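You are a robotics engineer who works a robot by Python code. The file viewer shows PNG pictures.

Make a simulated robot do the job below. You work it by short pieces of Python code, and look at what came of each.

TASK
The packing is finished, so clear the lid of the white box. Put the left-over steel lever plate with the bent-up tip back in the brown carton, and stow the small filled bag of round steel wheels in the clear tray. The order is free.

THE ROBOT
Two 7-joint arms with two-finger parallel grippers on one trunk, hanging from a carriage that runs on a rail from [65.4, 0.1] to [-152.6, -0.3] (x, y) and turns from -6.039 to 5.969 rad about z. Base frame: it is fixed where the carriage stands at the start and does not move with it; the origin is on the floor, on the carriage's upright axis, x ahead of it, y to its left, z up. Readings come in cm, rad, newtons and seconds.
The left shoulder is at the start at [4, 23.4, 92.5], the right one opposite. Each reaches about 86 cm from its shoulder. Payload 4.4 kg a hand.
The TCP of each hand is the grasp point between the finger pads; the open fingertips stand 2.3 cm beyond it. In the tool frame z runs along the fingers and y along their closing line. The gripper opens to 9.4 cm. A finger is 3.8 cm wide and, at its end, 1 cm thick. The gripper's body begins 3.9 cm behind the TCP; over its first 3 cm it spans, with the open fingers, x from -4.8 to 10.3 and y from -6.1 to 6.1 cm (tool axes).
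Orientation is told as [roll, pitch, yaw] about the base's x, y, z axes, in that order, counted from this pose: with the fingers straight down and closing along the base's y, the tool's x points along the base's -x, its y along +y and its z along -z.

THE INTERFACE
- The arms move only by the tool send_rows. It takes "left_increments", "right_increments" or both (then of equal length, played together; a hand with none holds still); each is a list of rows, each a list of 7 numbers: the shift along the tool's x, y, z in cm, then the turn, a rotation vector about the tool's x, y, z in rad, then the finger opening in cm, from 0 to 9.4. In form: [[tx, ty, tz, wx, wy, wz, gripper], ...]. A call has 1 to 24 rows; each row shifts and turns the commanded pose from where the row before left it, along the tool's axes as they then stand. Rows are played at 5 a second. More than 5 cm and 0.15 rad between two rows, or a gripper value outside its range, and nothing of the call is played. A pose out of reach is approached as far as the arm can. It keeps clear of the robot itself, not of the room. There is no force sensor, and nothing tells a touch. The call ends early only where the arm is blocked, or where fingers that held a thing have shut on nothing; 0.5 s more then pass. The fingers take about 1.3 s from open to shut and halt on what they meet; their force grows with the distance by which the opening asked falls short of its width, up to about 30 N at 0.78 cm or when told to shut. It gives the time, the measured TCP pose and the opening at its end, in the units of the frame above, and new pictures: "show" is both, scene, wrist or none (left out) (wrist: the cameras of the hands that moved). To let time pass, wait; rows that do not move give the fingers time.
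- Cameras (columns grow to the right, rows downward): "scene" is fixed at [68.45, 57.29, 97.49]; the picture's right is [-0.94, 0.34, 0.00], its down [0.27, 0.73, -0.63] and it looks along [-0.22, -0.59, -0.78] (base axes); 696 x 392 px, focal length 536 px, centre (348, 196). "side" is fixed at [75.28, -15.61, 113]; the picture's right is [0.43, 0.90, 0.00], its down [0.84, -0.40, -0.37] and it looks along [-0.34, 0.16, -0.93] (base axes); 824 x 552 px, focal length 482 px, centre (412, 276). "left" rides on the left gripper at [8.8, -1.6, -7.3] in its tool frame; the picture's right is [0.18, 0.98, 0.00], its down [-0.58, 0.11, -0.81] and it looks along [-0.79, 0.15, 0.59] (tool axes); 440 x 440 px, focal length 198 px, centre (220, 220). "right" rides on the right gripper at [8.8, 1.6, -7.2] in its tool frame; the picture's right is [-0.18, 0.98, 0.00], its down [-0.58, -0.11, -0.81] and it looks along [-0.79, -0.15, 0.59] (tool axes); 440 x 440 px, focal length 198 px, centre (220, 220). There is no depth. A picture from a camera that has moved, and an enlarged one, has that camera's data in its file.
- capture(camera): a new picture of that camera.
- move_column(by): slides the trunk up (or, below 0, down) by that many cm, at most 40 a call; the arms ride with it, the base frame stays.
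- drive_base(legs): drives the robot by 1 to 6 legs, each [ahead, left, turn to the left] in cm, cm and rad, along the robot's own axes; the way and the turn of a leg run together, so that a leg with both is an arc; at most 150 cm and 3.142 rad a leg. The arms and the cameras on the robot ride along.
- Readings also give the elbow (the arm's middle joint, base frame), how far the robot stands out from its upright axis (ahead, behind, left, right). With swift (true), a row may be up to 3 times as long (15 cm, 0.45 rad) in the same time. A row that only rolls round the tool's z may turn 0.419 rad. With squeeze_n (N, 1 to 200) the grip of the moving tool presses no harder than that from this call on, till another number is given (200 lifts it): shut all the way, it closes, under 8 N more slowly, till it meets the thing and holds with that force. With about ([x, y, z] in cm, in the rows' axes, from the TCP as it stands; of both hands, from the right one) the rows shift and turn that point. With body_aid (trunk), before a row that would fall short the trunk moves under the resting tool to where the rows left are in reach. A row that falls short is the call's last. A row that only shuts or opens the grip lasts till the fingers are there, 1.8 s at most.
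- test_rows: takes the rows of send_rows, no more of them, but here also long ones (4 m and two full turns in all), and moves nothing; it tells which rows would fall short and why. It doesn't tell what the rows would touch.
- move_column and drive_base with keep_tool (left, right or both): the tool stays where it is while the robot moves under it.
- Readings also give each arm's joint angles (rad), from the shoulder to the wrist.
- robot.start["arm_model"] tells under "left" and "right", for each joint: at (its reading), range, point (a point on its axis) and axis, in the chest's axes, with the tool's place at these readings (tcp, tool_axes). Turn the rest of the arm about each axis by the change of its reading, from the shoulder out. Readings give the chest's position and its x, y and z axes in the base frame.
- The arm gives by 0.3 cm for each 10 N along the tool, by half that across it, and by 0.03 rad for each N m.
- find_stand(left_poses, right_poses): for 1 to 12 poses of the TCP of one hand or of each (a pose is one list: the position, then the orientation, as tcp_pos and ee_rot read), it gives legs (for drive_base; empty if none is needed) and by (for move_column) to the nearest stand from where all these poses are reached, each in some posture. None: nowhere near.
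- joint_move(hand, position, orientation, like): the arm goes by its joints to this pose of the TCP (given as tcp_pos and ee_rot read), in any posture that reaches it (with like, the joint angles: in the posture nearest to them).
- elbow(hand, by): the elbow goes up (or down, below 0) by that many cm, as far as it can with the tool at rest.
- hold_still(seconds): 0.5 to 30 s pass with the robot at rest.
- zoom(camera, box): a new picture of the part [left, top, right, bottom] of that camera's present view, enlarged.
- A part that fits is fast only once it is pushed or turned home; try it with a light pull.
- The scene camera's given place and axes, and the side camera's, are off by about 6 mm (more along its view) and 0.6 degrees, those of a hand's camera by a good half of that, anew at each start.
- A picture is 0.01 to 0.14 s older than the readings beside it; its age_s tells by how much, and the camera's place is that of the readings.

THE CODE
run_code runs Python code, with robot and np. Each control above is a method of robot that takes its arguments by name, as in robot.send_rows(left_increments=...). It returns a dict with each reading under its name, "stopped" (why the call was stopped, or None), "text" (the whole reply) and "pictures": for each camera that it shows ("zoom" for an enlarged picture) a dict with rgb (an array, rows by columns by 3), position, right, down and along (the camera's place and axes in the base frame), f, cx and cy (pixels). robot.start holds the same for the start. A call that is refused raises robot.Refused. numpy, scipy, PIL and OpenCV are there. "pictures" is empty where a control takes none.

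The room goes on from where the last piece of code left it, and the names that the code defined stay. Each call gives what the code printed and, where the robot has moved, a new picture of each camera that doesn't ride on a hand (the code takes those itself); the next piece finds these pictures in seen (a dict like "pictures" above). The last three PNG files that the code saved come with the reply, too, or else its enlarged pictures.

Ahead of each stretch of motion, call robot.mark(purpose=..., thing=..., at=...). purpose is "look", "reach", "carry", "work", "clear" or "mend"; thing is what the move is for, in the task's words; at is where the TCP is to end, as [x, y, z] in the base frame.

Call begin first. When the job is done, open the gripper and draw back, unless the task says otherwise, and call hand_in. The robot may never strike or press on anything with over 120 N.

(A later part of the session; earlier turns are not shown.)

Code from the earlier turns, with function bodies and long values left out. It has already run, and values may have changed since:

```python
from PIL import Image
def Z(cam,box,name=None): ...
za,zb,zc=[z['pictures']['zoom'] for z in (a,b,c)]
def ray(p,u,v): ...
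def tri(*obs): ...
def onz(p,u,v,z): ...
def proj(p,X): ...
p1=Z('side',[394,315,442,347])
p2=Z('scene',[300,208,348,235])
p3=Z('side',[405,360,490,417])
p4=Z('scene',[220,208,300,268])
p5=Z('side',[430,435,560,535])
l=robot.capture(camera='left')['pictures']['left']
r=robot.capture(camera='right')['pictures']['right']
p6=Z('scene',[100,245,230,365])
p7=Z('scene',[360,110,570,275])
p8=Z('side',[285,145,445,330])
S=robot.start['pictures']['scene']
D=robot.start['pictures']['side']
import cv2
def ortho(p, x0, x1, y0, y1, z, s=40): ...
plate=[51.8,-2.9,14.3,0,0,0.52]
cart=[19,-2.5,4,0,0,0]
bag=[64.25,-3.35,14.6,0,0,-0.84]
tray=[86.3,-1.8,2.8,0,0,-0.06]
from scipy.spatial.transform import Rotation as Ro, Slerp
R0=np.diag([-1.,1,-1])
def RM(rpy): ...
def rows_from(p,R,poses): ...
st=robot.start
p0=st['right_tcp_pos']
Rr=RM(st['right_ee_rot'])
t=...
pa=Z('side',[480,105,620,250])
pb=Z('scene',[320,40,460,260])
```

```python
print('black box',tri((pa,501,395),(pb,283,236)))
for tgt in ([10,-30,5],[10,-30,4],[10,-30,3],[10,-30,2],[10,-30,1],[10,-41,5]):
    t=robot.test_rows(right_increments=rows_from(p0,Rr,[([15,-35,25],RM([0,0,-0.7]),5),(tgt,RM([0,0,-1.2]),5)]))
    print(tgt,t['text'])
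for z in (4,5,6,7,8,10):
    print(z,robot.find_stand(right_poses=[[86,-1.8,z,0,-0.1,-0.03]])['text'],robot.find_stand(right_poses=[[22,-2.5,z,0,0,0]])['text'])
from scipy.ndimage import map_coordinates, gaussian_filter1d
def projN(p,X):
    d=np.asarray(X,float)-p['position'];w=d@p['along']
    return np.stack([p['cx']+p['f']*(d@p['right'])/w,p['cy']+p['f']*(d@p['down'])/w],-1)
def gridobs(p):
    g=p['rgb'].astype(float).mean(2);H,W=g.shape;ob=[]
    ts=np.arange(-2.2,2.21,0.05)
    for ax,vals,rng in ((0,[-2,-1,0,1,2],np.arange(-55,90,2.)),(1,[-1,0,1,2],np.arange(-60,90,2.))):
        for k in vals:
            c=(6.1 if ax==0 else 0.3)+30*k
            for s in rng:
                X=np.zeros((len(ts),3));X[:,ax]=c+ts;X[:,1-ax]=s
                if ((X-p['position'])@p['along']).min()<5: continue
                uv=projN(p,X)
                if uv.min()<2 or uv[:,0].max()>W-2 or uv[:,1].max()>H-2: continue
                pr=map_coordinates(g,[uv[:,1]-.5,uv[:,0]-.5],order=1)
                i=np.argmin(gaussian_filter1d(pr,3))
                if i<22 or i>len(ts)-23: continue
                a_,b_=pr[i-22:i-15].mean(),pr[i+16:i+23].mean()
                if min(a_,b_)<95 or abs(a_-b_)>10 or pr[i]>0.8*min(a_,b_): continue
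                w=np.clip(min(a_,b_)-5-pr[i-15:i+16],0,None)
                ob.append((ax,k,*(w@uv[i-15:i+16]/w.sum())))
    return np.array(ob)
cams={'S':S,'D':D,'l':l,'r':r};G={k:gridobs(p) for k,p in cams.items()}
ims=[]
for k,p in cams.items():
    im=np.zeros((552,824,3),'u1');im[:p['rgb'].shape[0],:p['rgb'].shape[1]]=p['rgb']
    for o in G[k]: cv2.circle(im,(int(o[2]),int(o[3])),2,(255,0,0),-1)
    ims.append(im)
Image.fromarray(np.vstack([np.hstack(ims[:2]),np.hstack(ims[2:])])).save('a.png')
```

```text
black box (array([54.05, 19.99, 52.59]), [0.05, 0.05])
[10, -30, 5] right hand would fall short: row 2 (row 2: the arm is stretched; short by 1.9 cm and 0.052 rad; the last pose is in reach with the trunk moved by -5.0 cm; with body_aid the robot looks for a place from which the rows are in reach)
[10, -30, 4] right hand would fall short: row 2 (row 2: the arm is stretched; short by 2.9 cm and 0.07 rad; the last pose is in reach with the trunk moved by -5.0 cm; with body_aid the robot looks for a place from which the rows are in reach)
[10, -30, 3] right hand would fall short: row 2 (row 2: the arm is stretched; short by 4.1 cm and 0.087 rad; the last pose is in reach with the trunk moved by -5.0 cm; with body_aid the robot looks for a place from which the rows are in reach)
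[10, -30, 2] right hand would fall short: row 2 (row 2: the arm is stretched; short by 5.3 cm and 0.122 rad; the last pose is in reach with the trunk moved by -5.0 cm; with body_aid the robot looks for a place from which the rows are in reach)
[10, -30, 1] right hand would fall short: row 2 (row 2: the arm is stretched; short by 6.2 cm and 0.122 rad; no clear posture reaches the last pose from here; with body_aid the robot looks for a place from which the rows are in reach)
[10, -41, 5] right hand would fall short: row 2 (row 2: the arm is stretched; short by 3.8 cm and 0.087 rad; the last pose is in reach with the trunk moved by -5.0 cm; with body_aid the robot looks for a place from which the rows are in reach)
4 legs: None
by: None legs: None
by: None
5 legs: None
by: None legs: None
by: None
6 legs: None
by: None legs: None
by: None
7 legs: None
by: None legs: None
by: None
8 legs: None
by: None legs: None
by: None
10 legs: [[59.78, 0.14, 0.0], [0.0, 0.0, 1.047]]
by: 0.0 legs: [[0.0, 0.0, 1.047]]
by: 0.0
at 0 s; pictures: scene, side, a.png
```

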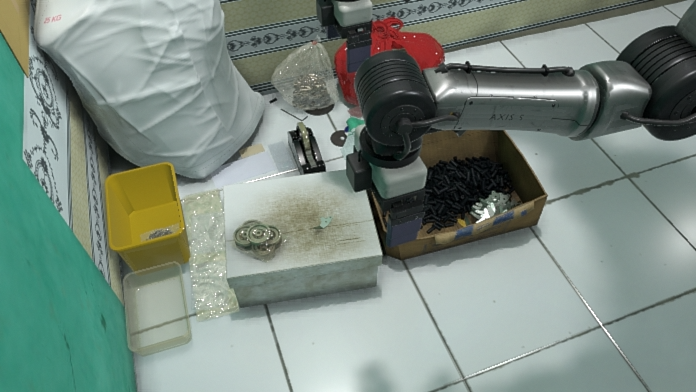

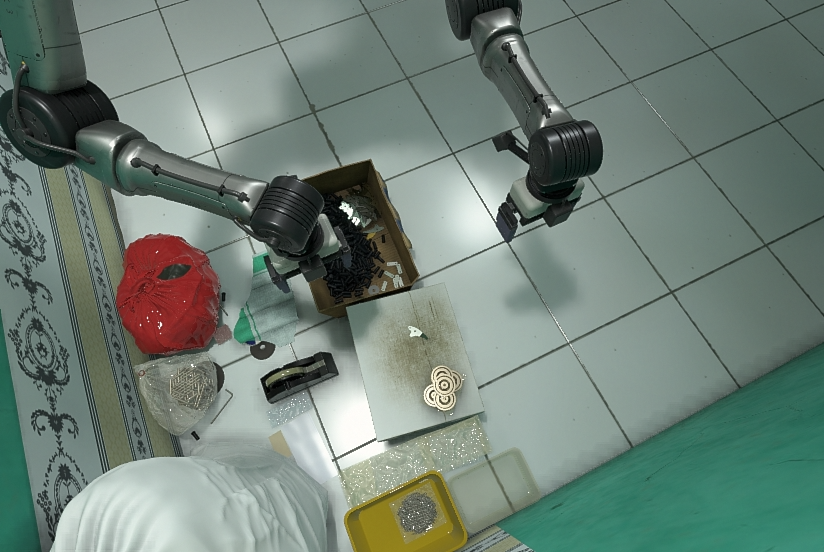

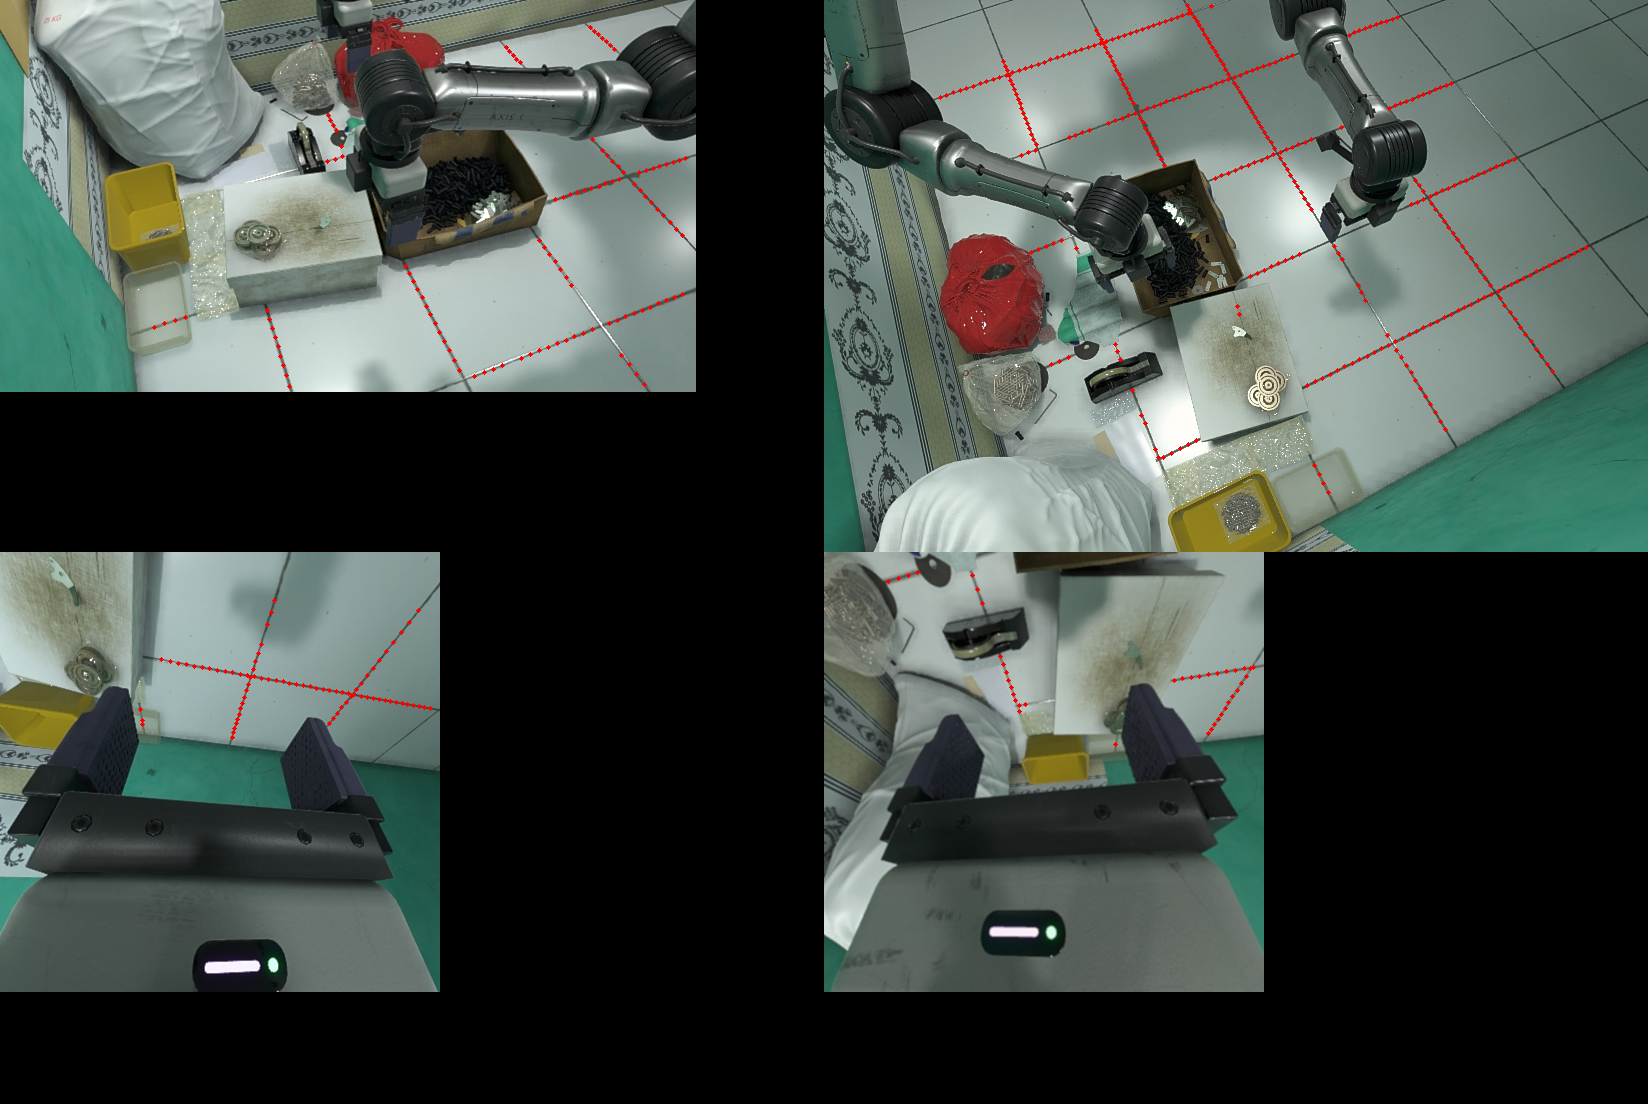

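```python
from scipy.optimize import least_squares
def corr(p,x):
    M=np.stack([p['right'],p['down'],p['along']],1);q=dict(p)
    q['position']=np.array(p['position'])+M@x[:3];M2=M@Ro.from_rotvec(x[3:6]).as_matrix()
    q['right'],q['down'],q['along']=M2.T;return q
views=[('S',S,G['S']),('D',D,G['D']),('l',l,G['l']),('r',r,G['r'])]
tracks=[[('D',p1,365,280),('S',p2,378,200),('l',l,60.5,21.7)],[('D',p1,285,225),('S',p2,442,141)],[('D',p3,382,240),('S',p4,338,162)],
 [('D',za,471,39),('S',zb,543,239),('r',r,399.7,22.7)],[('D',za,266,527),('S',zb,141,65),('r',r,230.3,182)],[('D',pa,501,395),('S',pb,283,236)],[('D',p8,430,42),('S',p7,543,203)]]
names=['S','D','l','r']
def fit(views,tracks,extra=None):
    X0=[tri(*[o[1:] for o in t])[0] for t in tracks]
    def res(x):
        C={n:x[6*i:6*i+6] for i,n in enumerate(names)};gx,gy,th,sp=x[24:28];o=[]
        for n in names:
            s=(.5,.008) if n in 'SD' else (.25,.005)
            o+=[C[n][:3]/s[0],C[n][3:]/s[1]]
        o.append([(sp-30)/.3])
        for n,p,g in views:
            if len(g)==0: continue
            q=corr(p,C[n]);d=q['along']+np.outer((g[:,2]-q['cx'])/q['f'],q['right'])+np.outer((g[:,3]-q['cy'])/q['f'],q['down'])
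            P=q['position']+d*(-q['position'][2]/d[:,2:3])
            u=P[:,0]*np.cos(th)+P[:,1]*np.sin(th)-gx;v=-P[:,0]*np.sin(th)+P[:,1]*np.cos(th)-gy
            e=(np.where(g[:,0]==0,u,v)-sp*g[:,1])/.12;o.append(e/np.sqrt(1+(e/2)**2))
        for i,t in enumerate(tracks):
            X=x[28+3*i:31+3*i]
            for n,p,u,v in t: o.append((projN(corr(p,C[n]),X)-[u,v])/(max(.6,p['f']/1500)))
        if extra: o+=extra(C)
        return np.concatenate(o)
    s=least_squares(res,np.r_[np.zeros(24),6.1,.3,0,30,np.ravel(X0)])
    sd=np.sqrt(np.diag(np.linalg.inv(s.jac.T@s.jac)))
    C={n:s.x[6*i:6*i+6] for i,n in enumerate(names)}
    for n in names: print(n,C[n].round(3))
    print('grid',s.x[24:28].round(3),'rms',np.sqrt((s.fun**2).mean()));print(np.c_[s.x[28:].reshape(-1,3),sd[28:].reshape(-1,3)].round(2))
    return C
np.set_printoptions(suppress=True,linewidth=150)
C=fit(views,tracks)
Image.fromarray(np.vstack([np.hstack([ortho(corr(p,C[n]),78,95,-13,10,z) for n,p in (('D',p5),('S',p6))]) for z in (0.2,4.5)])).save('a.png')
```

```text
S [ 0.6    0.118  0.595  0.005 -0.003  0.002]
D [-0.555 -0.349  0.032 -0.     0.004 -0.002]
l [ 0.249 -0.018  0.341  0.     0.     0.004]
r [-0.171  0.335 -0.097  0.002 -0.001 -0.003]
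grid [ 5.633  0.021  0.003 30.139] rms 0.38257192196229756
[[ 50.45  -3.3   12.72   0.18   0.18   0.12]
 [ 49.31  -3.94  12.7    0.19   0.19   0.14]
 [ 63.63  -3.11  15.66   0.19   0.19   0.14]
 [ 42.97   7.39  12.29   0.18   0.18   0.11]
 [ 67.49 -19.65  12.48   0.21   0.2    0.13]
 [ 53.56  19.94  52.59   0.19   0.18   0.14]
 [  5.96   5.81  12.45   0.22   0.22   0.15]]
at 0 s; pictures: a.png
```

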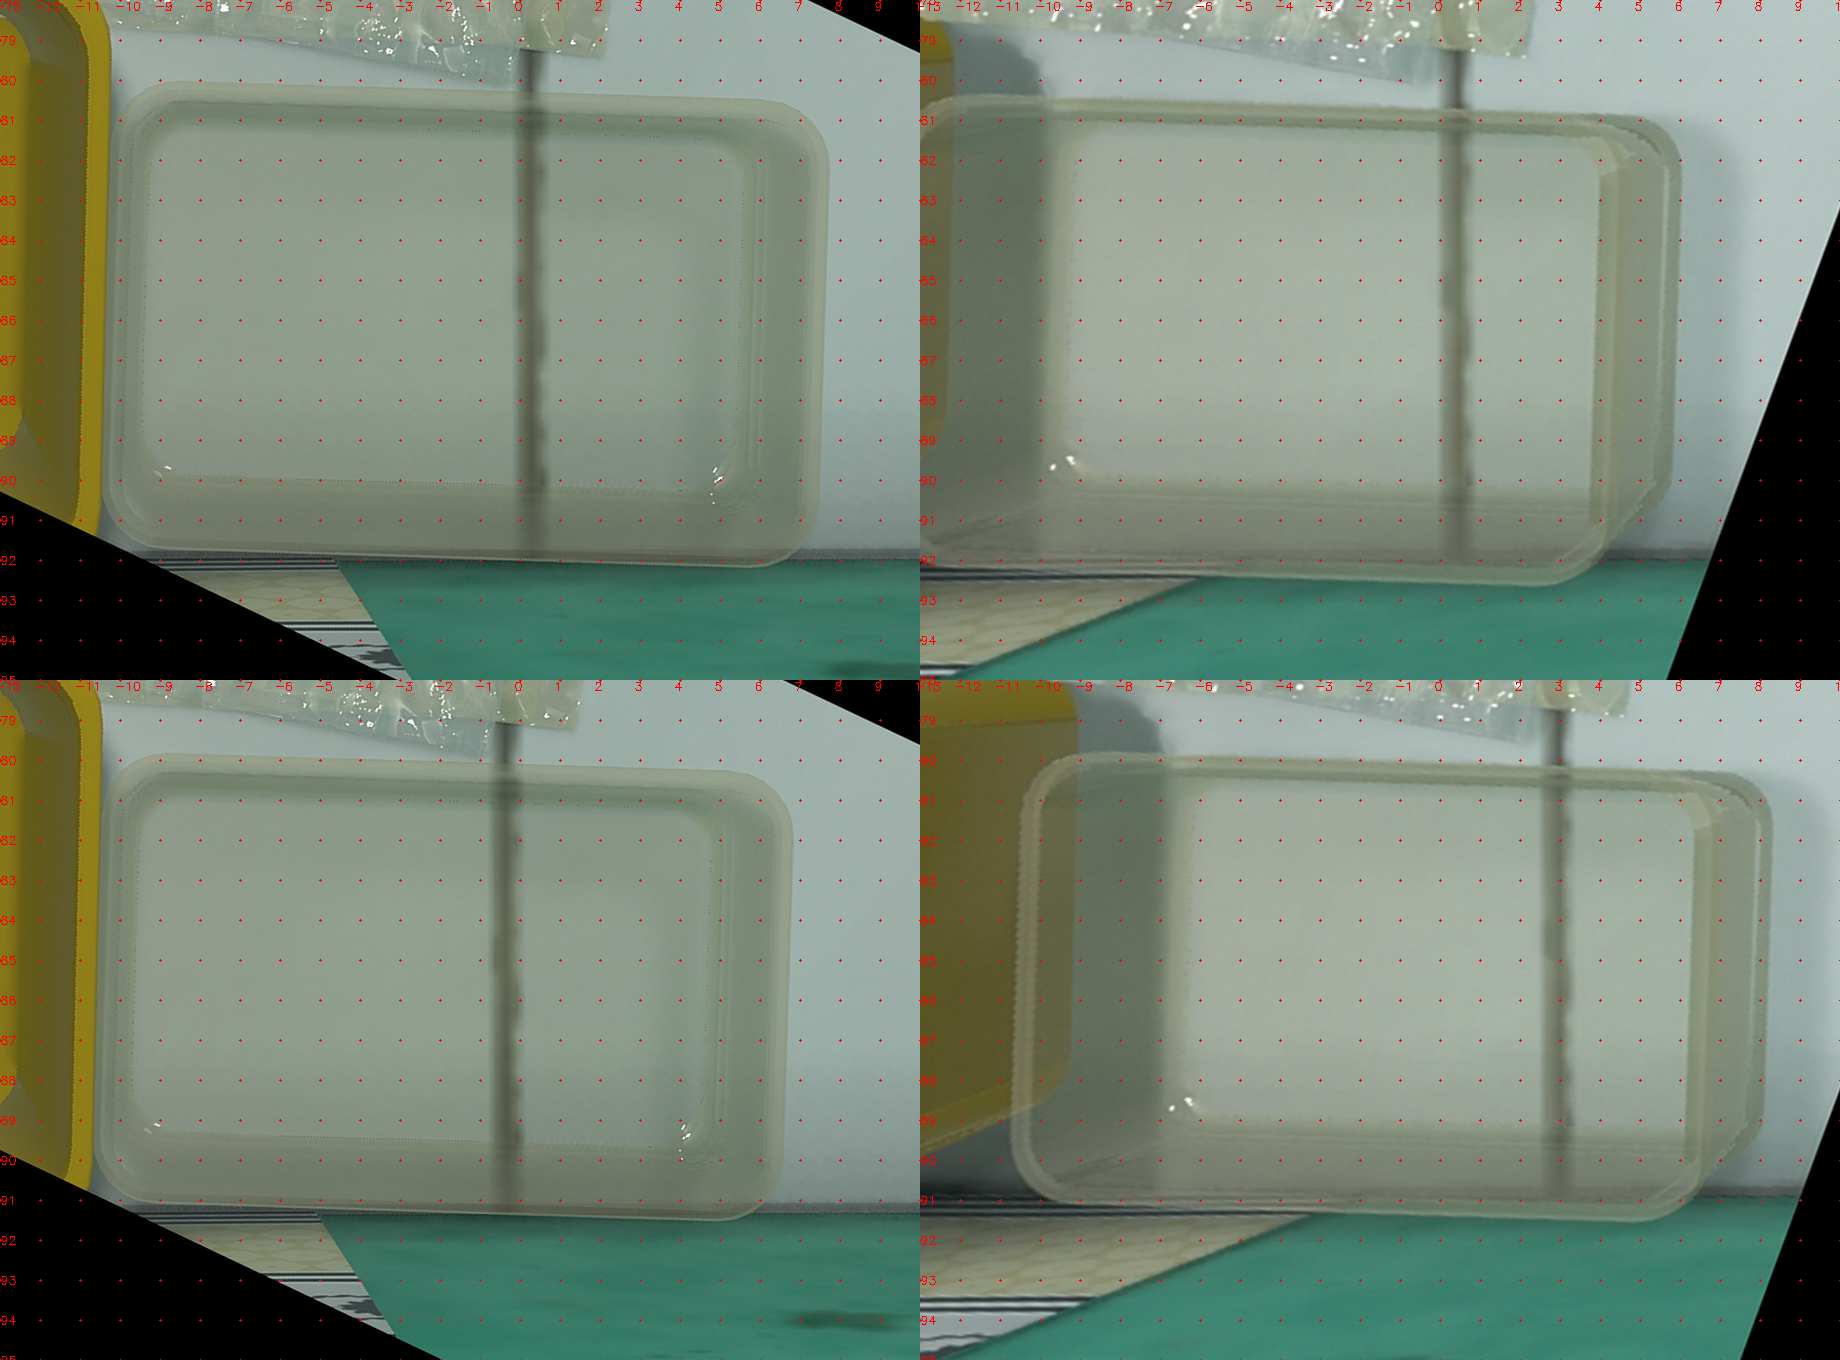

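```python
robot.mark(purpose='reach',thing='steel lever plate',at=[51.4,-3.0,14.85])
m=robot.move_column(by=-6.0);print(m['stopped'])
m=robot.drive_base(legs=[[0,0,1.1]],keep_tool='right');print(m['text'])
r1=robot.capture(camera='right')['pictures']['right']
```

```text
None
t: 8.9
left_tcp_pos: [15.76, 50.3, 38.14]
left_ee_rot: [0.0, -0.001, 0.912]
left_width: 9.4
left_joint angles: [0.278, 0.028, -0.176, 1.487, 0.075, -1.756, 0.176]
left_elbow: [-8.53, 28.42, 51.37]
right_tcp_pos: [41.83, -16.49, 36.46]
right_ee_rot: [0.001, -0.002, 0.017]
right_width: 9.42
right_joint angles: [-0.929, 1.161, -0.14, 2.112, 0.585, -0.901, 1.62]
right_elbow: [41.87, -40.44, 75.07]
trunk travel left (down, up): [-0.3, 76.7]
robot x, y, heading: [0.1, -0.19, 0.916]
stands out: [54.1, 13.9, 29.6, 65.8]
chest position: [0.0, 0.13, 86.59]
chest axes: [[0.6135, 0.7897, 0.0], [-0.7897, 0.6135, 0.0001], [0.0001, -0.0001, 1.0]]
cut short: leg 1
at 9 s; pictures: scene, side
```

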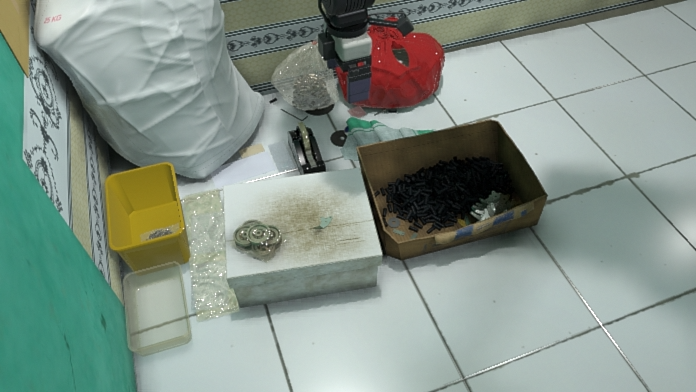

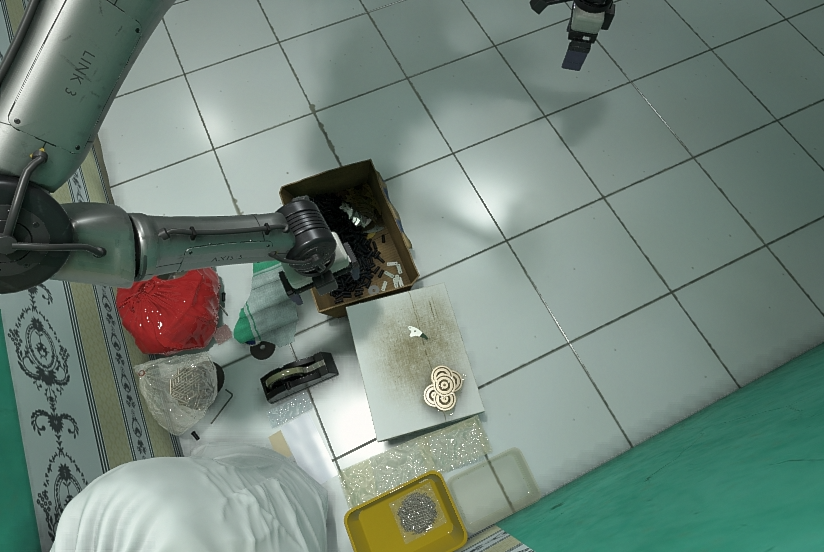

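```python
cur={'p':np.array(m['right_tcp_pos']),'R':RM(m['right_ee_rot']),'g':9.4}
from scipy.interpolate import CubicSpline, PchipInterpolator
def plan(wps,step=3.0,rstep=.11,n=None,ease=True):
    P=np.array([cur['p']]+[w[0] for w in wps],float);Rs=[cur['R']]+[w[1] for w in wps];Gs=[cur['g']]+[w[2] for w in wps]
    d=[max(np.linalg.norm(P[i+1]-P[i])/step,Ro.from_matrix(Rs[i].T@Rs[i+1]).magnitude()/rstep,1e-3) for i in range(len(wps))]
    s=np.r_[0,np.cumsum(d)];n=n or max(1,int(np.ceil(s[-1]*(1.3 if ease else 1))))
    t=np.arange(1,n+1)/n
    if ease: t=.4*t+.6*(3*t**2-2*t**3)
    t=np.clip(t*s[-1],0,s[-1])
    return list(zip(PchipInterpolator(s,P)(t),Slerp(s,Ro.from_matrix(Rs))(t).as_matrix(),np.interp(t,s,Gs)))
def test(poses): return robot.test_rows(right_increments=rows_from(cur['p'],cur['R'],poses))['text']
def go(poses,**kw):
    global m
    m=robot.send_rows(right_increments=rows_from(cur['p'],cur['R'],poses),**kw)
    cur.update(p=np.array(poses[-1][0],float),R=poses[-1][1],g=poses[-1][2])
    print('\n'.join(x for x in m['text'].split('\n') if not x.startswith('left')));print('aim',cur['p'].round(2),'stopped',m['stopped'])
    return m
def cD(p): return corr(p,C['D'])
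def cS(p): return corr(p,C['S'])
def cR(p): return corr(p,C['r'])
q7=Z('scene',[350,110,560,270]);q8=Z('side',[300,150,430,320])
Image.fromarray(np.hstack([ortho(p,3,42,-19,9,1.5,s=25) for p in (cD(q8),cS(q7))])).save('a.png')
Image.fromarray(np.hstack([ortho(p,47,55,-7,1,12.7,s=100) for p in (cD(p1),cS(p2))])).save('b.png')
q9=Z('scene',[435,165,535,235]);Image.fromarray(q9['rgb']).save('c.png')
for a_,b_ in (((573,386),(197,296)),((551,414),(195,279)),((533,346),(275,297)),((507,383),(243,272))): print(tri((cD(p1),*a_),(cS(p2),*b_)))
Rp=RM([0,0,0.62])
pre=plan([([49.5,-5.5,25],RM([0,0,.5]),5.2),([51.0,-3.1,17.3],Rp,4.4)])
print(len(pre),test(pre))
```

```text
(array([53.37, -1.62, 14.13]), [0.09, 0.09])
(array([53.41, -2.02, 13.92]), [0.04, 0.04])
(array([52.39, -1.76, 13.38]), [0.01, 0.01])
(array([52.67, -2.29, 13.39]), [0.03, 0.03])
12 every row is in reach
at 9 s; pictures: scene, side, a.png, b.png, c.png
```

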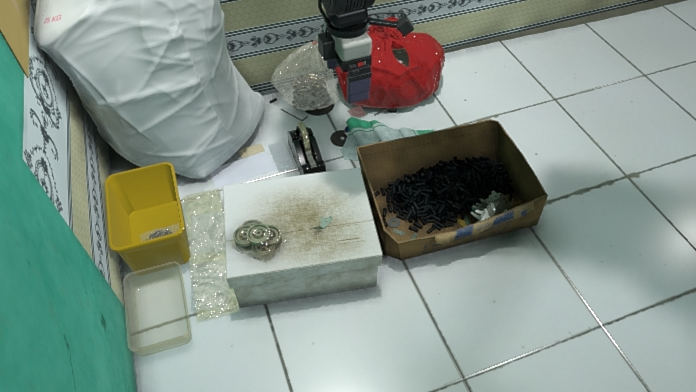

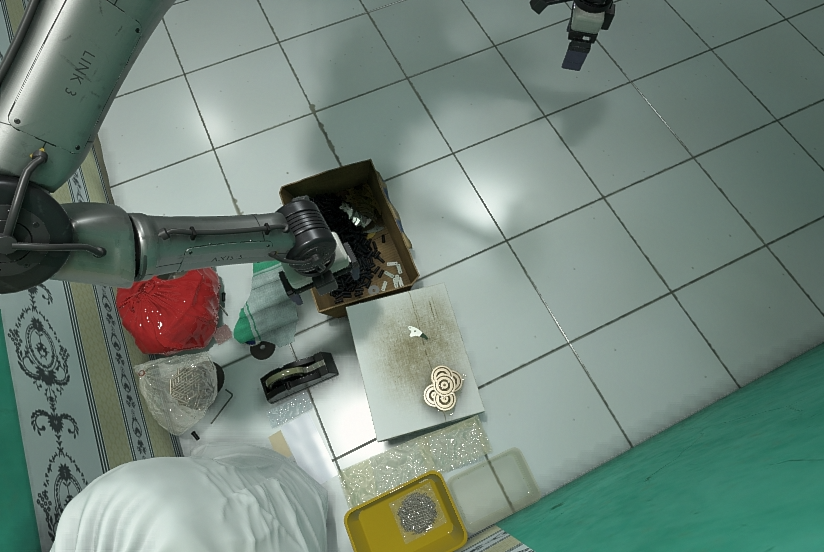

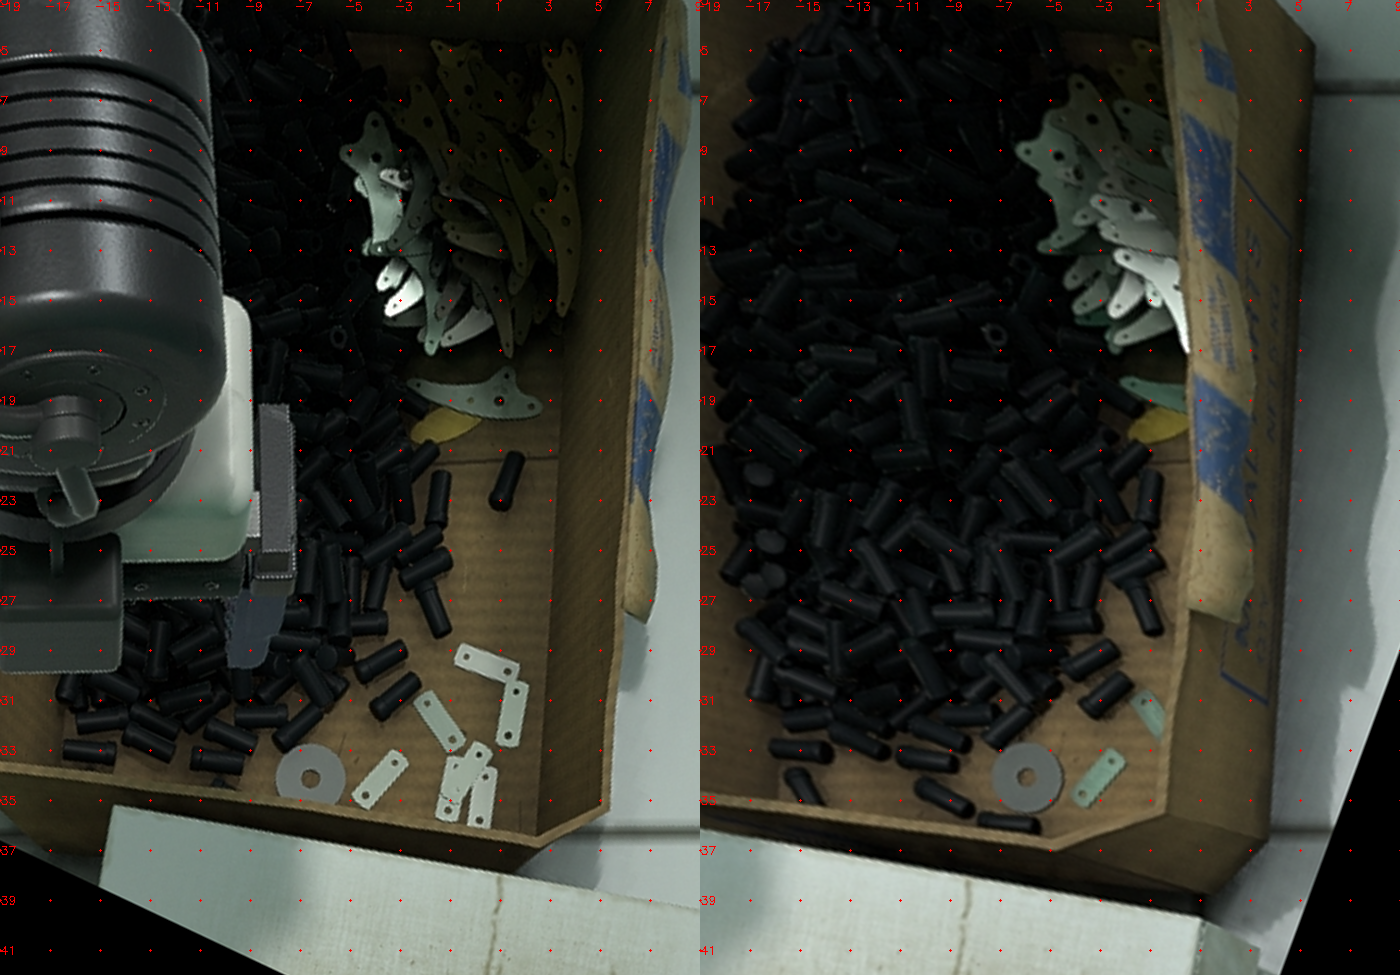

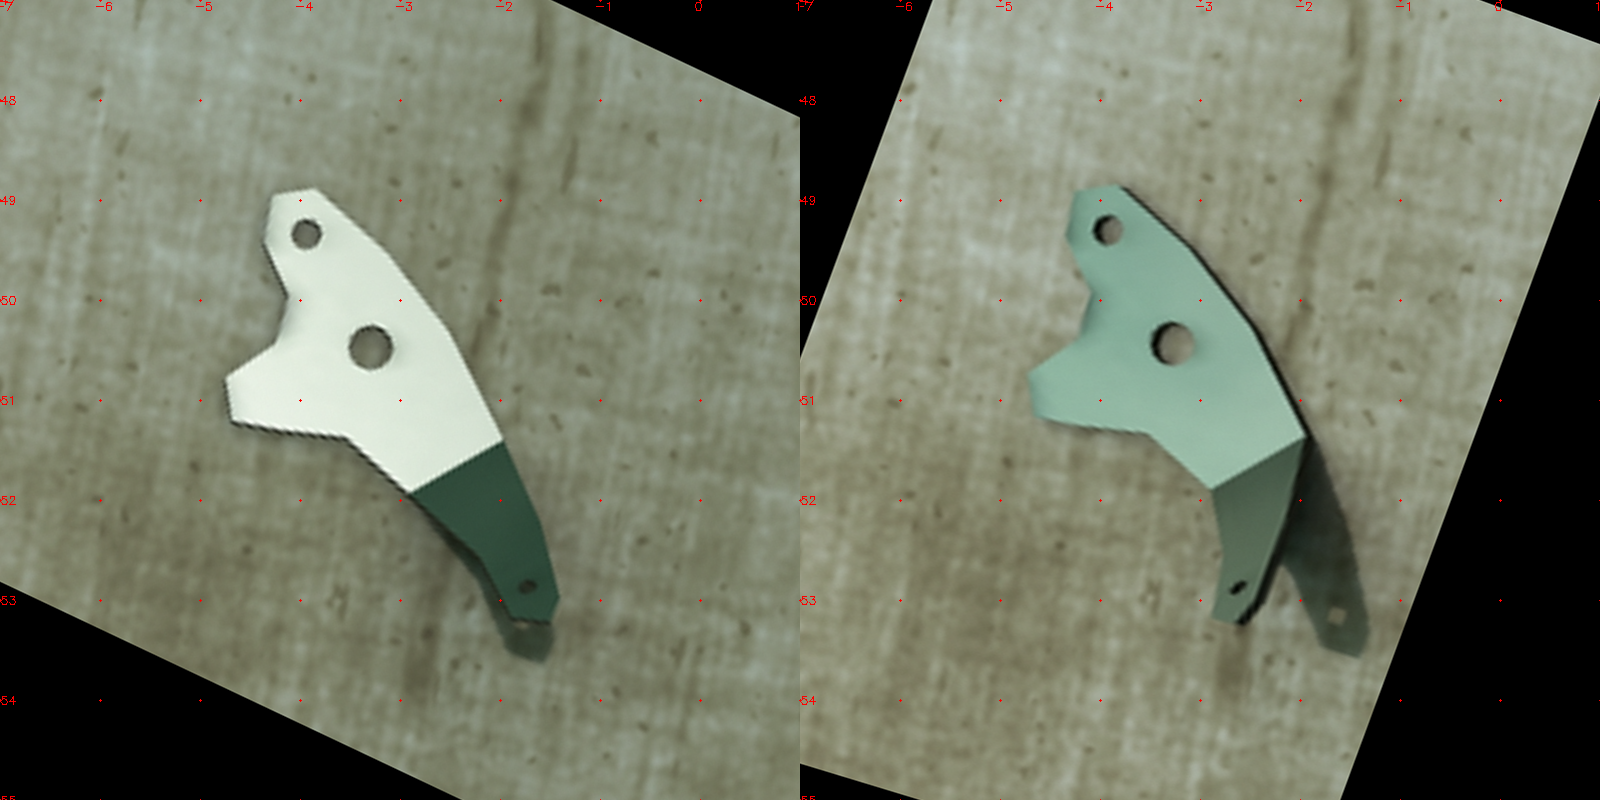

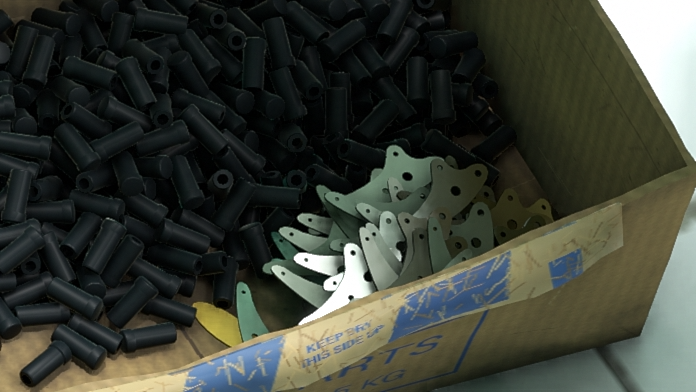

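```python
Rp=RM([0,0,0.42])
robot.mark(purpose='reach',thing='steel lever plate',at=[52.3,-2.15,15.15])
pre=plan([([50.6,-4.4,24.5],RM([0,0,.36]),4.2),([52.3,-2.15,17.3],Rp,3.2)])
print(test(pre));go(pre)
r2=robot.capture(camera='right')['pictures']['right'];m2=m
rz2=Z('right',[140,60,320,240]);sz2=Z('scene',[280,185,360,240])
Image.fromarray(r2['rgb']).resize((880,880),Image.LANCZOS).save('a.png');Image.fromarray(rz2['rgb']).resize((880,880),Image.LANCZOS).save('b.png');Image.fromarray(sz2['rgb']).resize((1392,784),Image.LANCZOS).save('c.png')
```

```text
every row is in reach
t: 11.9
right_tcp_pos: [52.21, -2.18, 17.15]
right_ee_rot: [-0.002, 0.005, 0.421]
right_width: 3.17
right_joint angles: [0.014, 0.67, -0.618, 1.143, 0.738, -0.878, 0.693]
right_elbow: [40.13, -21.97, 56.01]
right joints allow a turn about the tool's z of: [4.363, -4.887]
trunk travel left (down, up): [-0.3, 76.7]
robot x, y, heading: [0.1, -0.19, 0.914]
stands out: [54.1, 9.4, 29.6, 53.4]
chest position: [0.01, 0.1, 86.59]
chest axes: [[0.6138, 0.7895, -0.0001], [-0.7895, 0.6138, -0.0001], [0.0, 0.0001, 1.0]]
aim [52.3  -2.15 17.3 ] stopped None
at 12 s; pictures: scene, side, a.png, b.png, c.png
```

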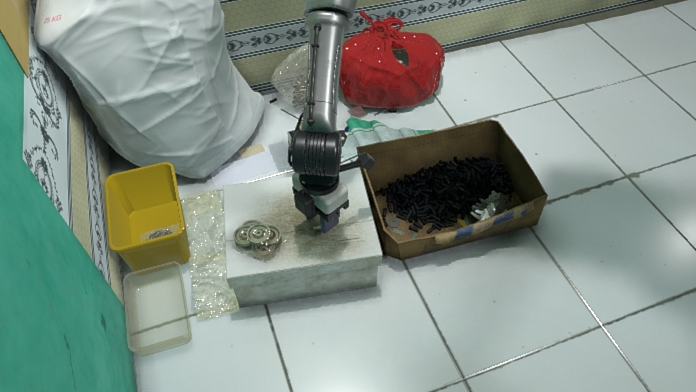

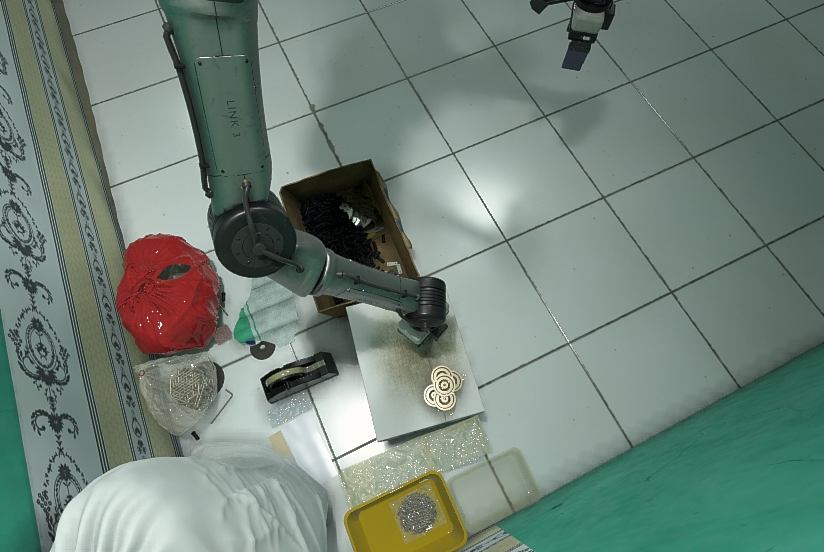

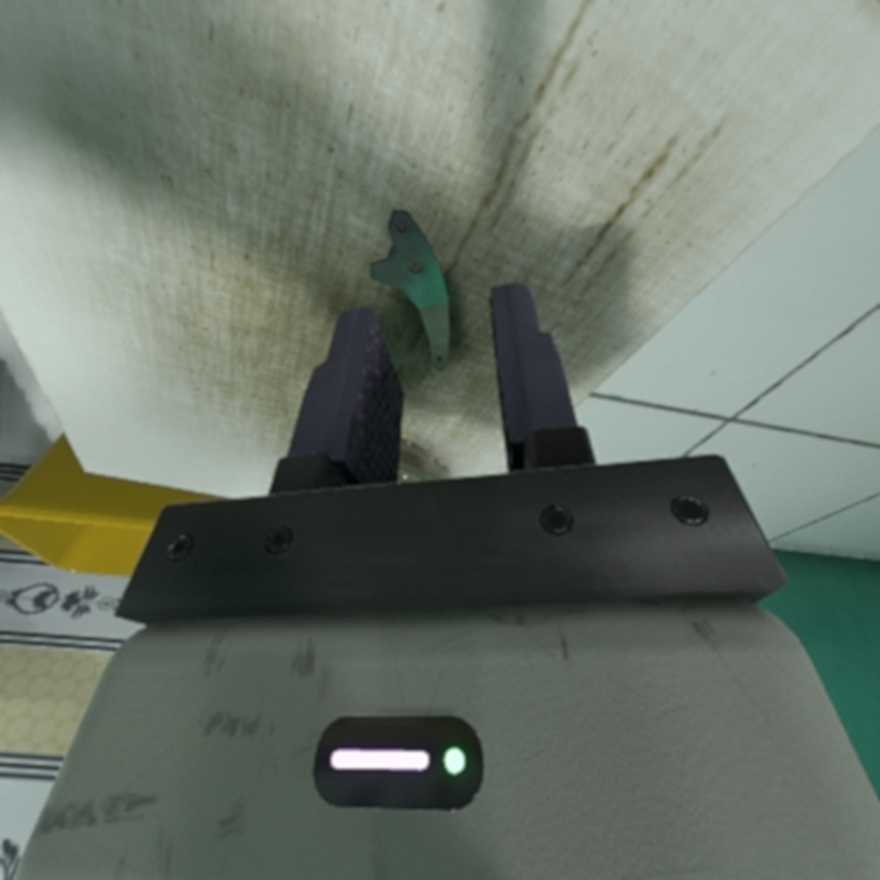

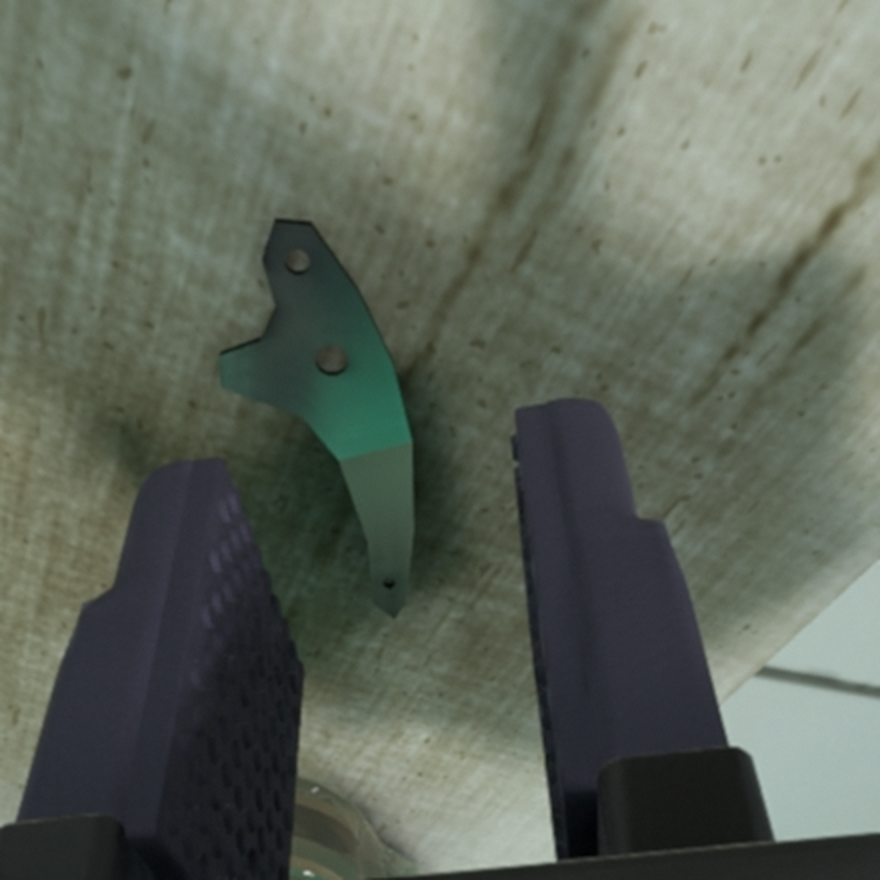

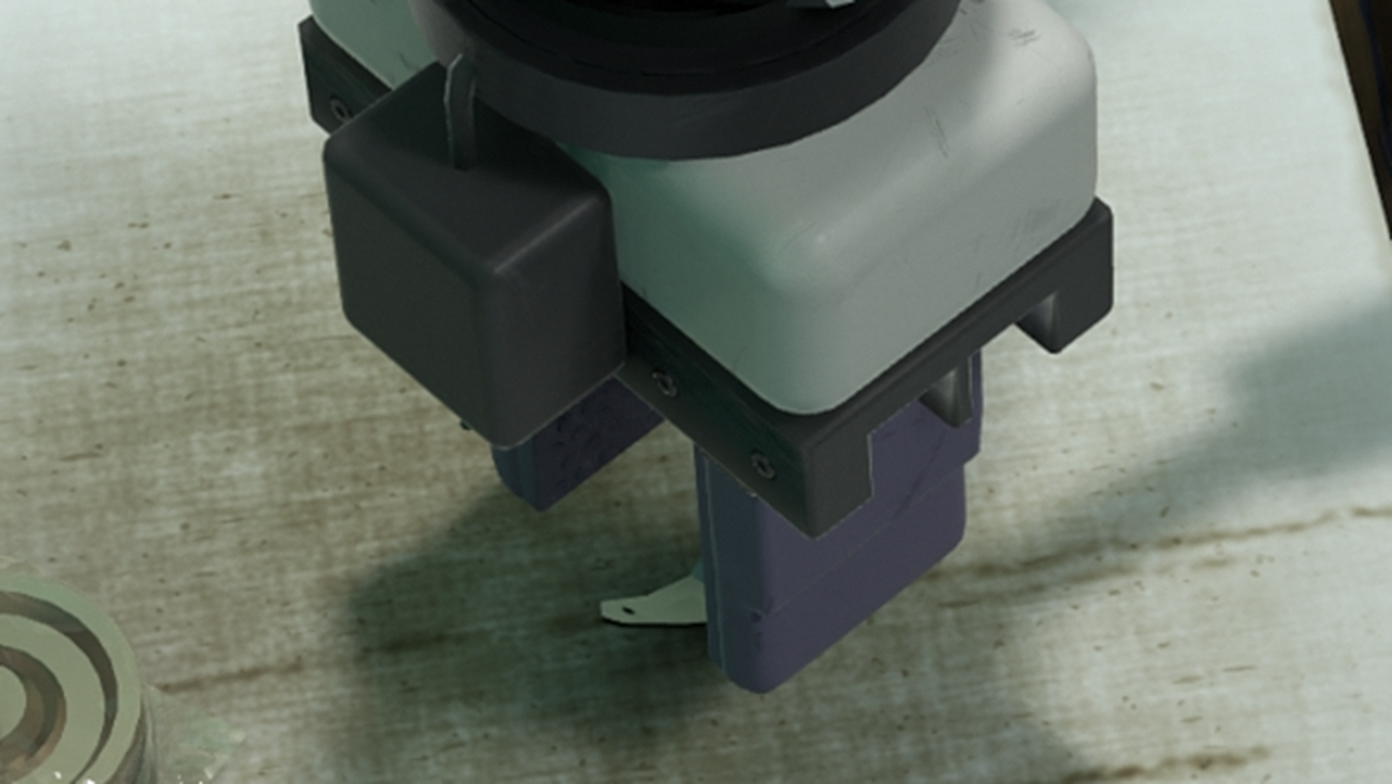

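```python
def T(mm,v): return np.array(mm['right_tcp_pos'])+RM(mm['right_ee_rot'])@np.array(v)
def Ti(mm,X): return (RM(mm['right_ee_rot']).T@(np.array(X)-mm['right_tcp_pos'])).round(2)
w=3.2/2+.04
known=[('r',rz2,111,229.5,T(m2,[1.85,-w,2.3])),('r',rz2,151.5,334,T(m2,[-1.85,-w,2.3])),('r',rz2,258,205,T(m2,[1.85,w,2.3])),
 ('S',sz2,271,255.5,T(m2,[-1.85,-w,2.3])),('S',sz2,354.5,327.5,T(m2,[-1.85,w,2.3])),
 ('r',r,(1146-880)/2,326/2,T(st,[1.85,-4.74,2.3])),('r',r,(1200-880)/2,406/2,T(st,[-1.85,-4.74,2.3])),('r',r,(1493-880)/2,269/2,T(st,[1.85,4.74,2.3]))]
def extra(C):
    o=[]
    for n,p,u,v,X in known:
        q=corr(p,C[n]);o.append((projN(q,X)-[u,v])*((X-q['position'])@q['along'])/q['f']/.05)
    return o
tracks[0].append(('r',rz2,165.5,180));tracks[1].append(('r',rz2,148.5,130.5))
tracks+=[[('D',p1,548,388),('S',p2,221,288),('r',rz2,194.5,292)],[('D',p1,483,299),('S',p2,343,294),('r',rz2,205.5,220)],[('D',p1,440,364),('S',p2,286,252),('r',rz2,170.5,230.5)]]
views+=[('r',r1,gridobs(r1)),('r',r2,gridobs(r2)),('S',seen['scene'],gridobs(seen['scene']))]
C=fit(views,tracks,extra);print(np.round(extra(C),1))
for t in tracks[:2]+tracks[-3:]:
    X,e=tri(*[(corr(p,C[n]),u,v) for n,p,u,v in t]);print(X,e,Ti(m2,X))
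```

```text
S [-0.151  0.464  1.001  0.006 -0.002  0.002]
D [-0.317  0.344  0.327 -0.     0.004 -0.001]
l [ 0.116  0.107  0.981 -0.003 -0.002  0.004]
r [ 0.057  0.359  0.58  -0.003 -0.001 -0.004]
grid [ 6.594  0.055  0.002 29.994] rms 0.4670449099295912
[[ 51.15  -3.35  12.52   0.04   0.02   0.06]
 [ 50.01  -3.98  12.49   0.04   0.02   0.07]
 [ 64.3   -3.13  15.51   0.06   0.07   0.13]
 [ 43.7    7.35  12.13   0.05   0.06   0.09]
 [ 68.12 -19.6   12.35   0.07   0.07   0.12]
 [ 54.28  19.84  52.28   0.06   0.06   0.08]
 [  6.9    5.81  12.35   0.12   0.11   0.14]
 [ 53.79  -1.92  13.61   0.04   0.03   0.05]
 [ 52.08  -2.02  12.49   0.04   0.03   0.06]
 [ 52.62  -2.92  12.54   0.04   0.02   0.06]]
[[ 1.5 -1.4]
 [ 1.8  0.1]
 [-0.6 -0.9]
 [ 0.4  0.9]
 [ 0.3  0.7]
 [-0.9 -0.2]
 [-0.9  1.5]
 [-2.8  0.9]]
[51.15 -3.34 12.54] [0.04, 0.01, 0.04, 0.02] [ 1.42 -0.62  4.62]
[50.02 -3.97 12.52] [0.03, 0.02, 0.02] [ 2.71 -0.73  4.65]
[53.78 -1.91 13.61] [0.01, 0.0, 0.02] [-1.56 -0.39  3.53]
[52.08 -2.01 12.51] [0.02, 0.02, 0.02] [0.03 0.22 4.64]
[52.61 -2.91 12.55] [0.03, 0.02, 0.01] [-0.09 -0.82  4.6 ]
at 12 s; pictures: none, as the robot has not moved
```

```python
def toolcam(p,mm):
    R=RM(mm['right_ee_rot']);q=dict(p);q['position']=R.T@(p['position']-np.array(mm['right_tcp_pos']))
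    for k in ('right','down','along'): q[k]=R.T@p[k]
    return q
def ony(p,u,v,y):
    o,d=ray(p,u,v);return (o+d*(y-o[1])/d[1]).round(2)
t0=toolcam(r,st);t2=toolcam(rz2,m2)
print(t0['position'],t2['position'])
def sh(p,dy): q=dict(p);q['position']=p['position']+[0,dy,0];return q
print('near',tri((sh(t0,4.71),133,163),(sh(t0,-4.71),306.5,134.5),(sh(t2,1.59),111,229.5),(sh(t2,-1.59),258,205)))
print('far',tri((sh(t0,4.71),160,203),(sh(t2,1.59),151.5,334)))
im=np.array(Image.fromarray(sz2['rgb']).resize((1392,784),Image.LANCZOS))
for v in [(x,y,2.3) for x in (-1.9,1.9) for y in (-1.6,1.6,2.6,-2.6)]+[(x,4.5,-3.9) for x in (-2.5,2.5)]:
    u=proj(cS(sz2),T(m2,v))*2;cv2.circle(im,(int(u[0]),int(u[1])),3,(255,0,0),-1)
Image.fromarray(im).save('a.png')
Image.fromarray(r1['rgb']).crop((60,100,400,280)).resize((1700,900),Image.LANCZOS).save('b.png')
```

```text
[ 8.77  1.69 -7.13] [ 8.83271618  1.55703249 -7.38905777]
near (array([2.66, 0.16, 2.05]), [0.09, 0.04, 0.13, 0.03])
far (array([-1.65, -0.21,  2.83]), [0.03, 0.03])
at 12 s; pictures: a.png, b.png
```

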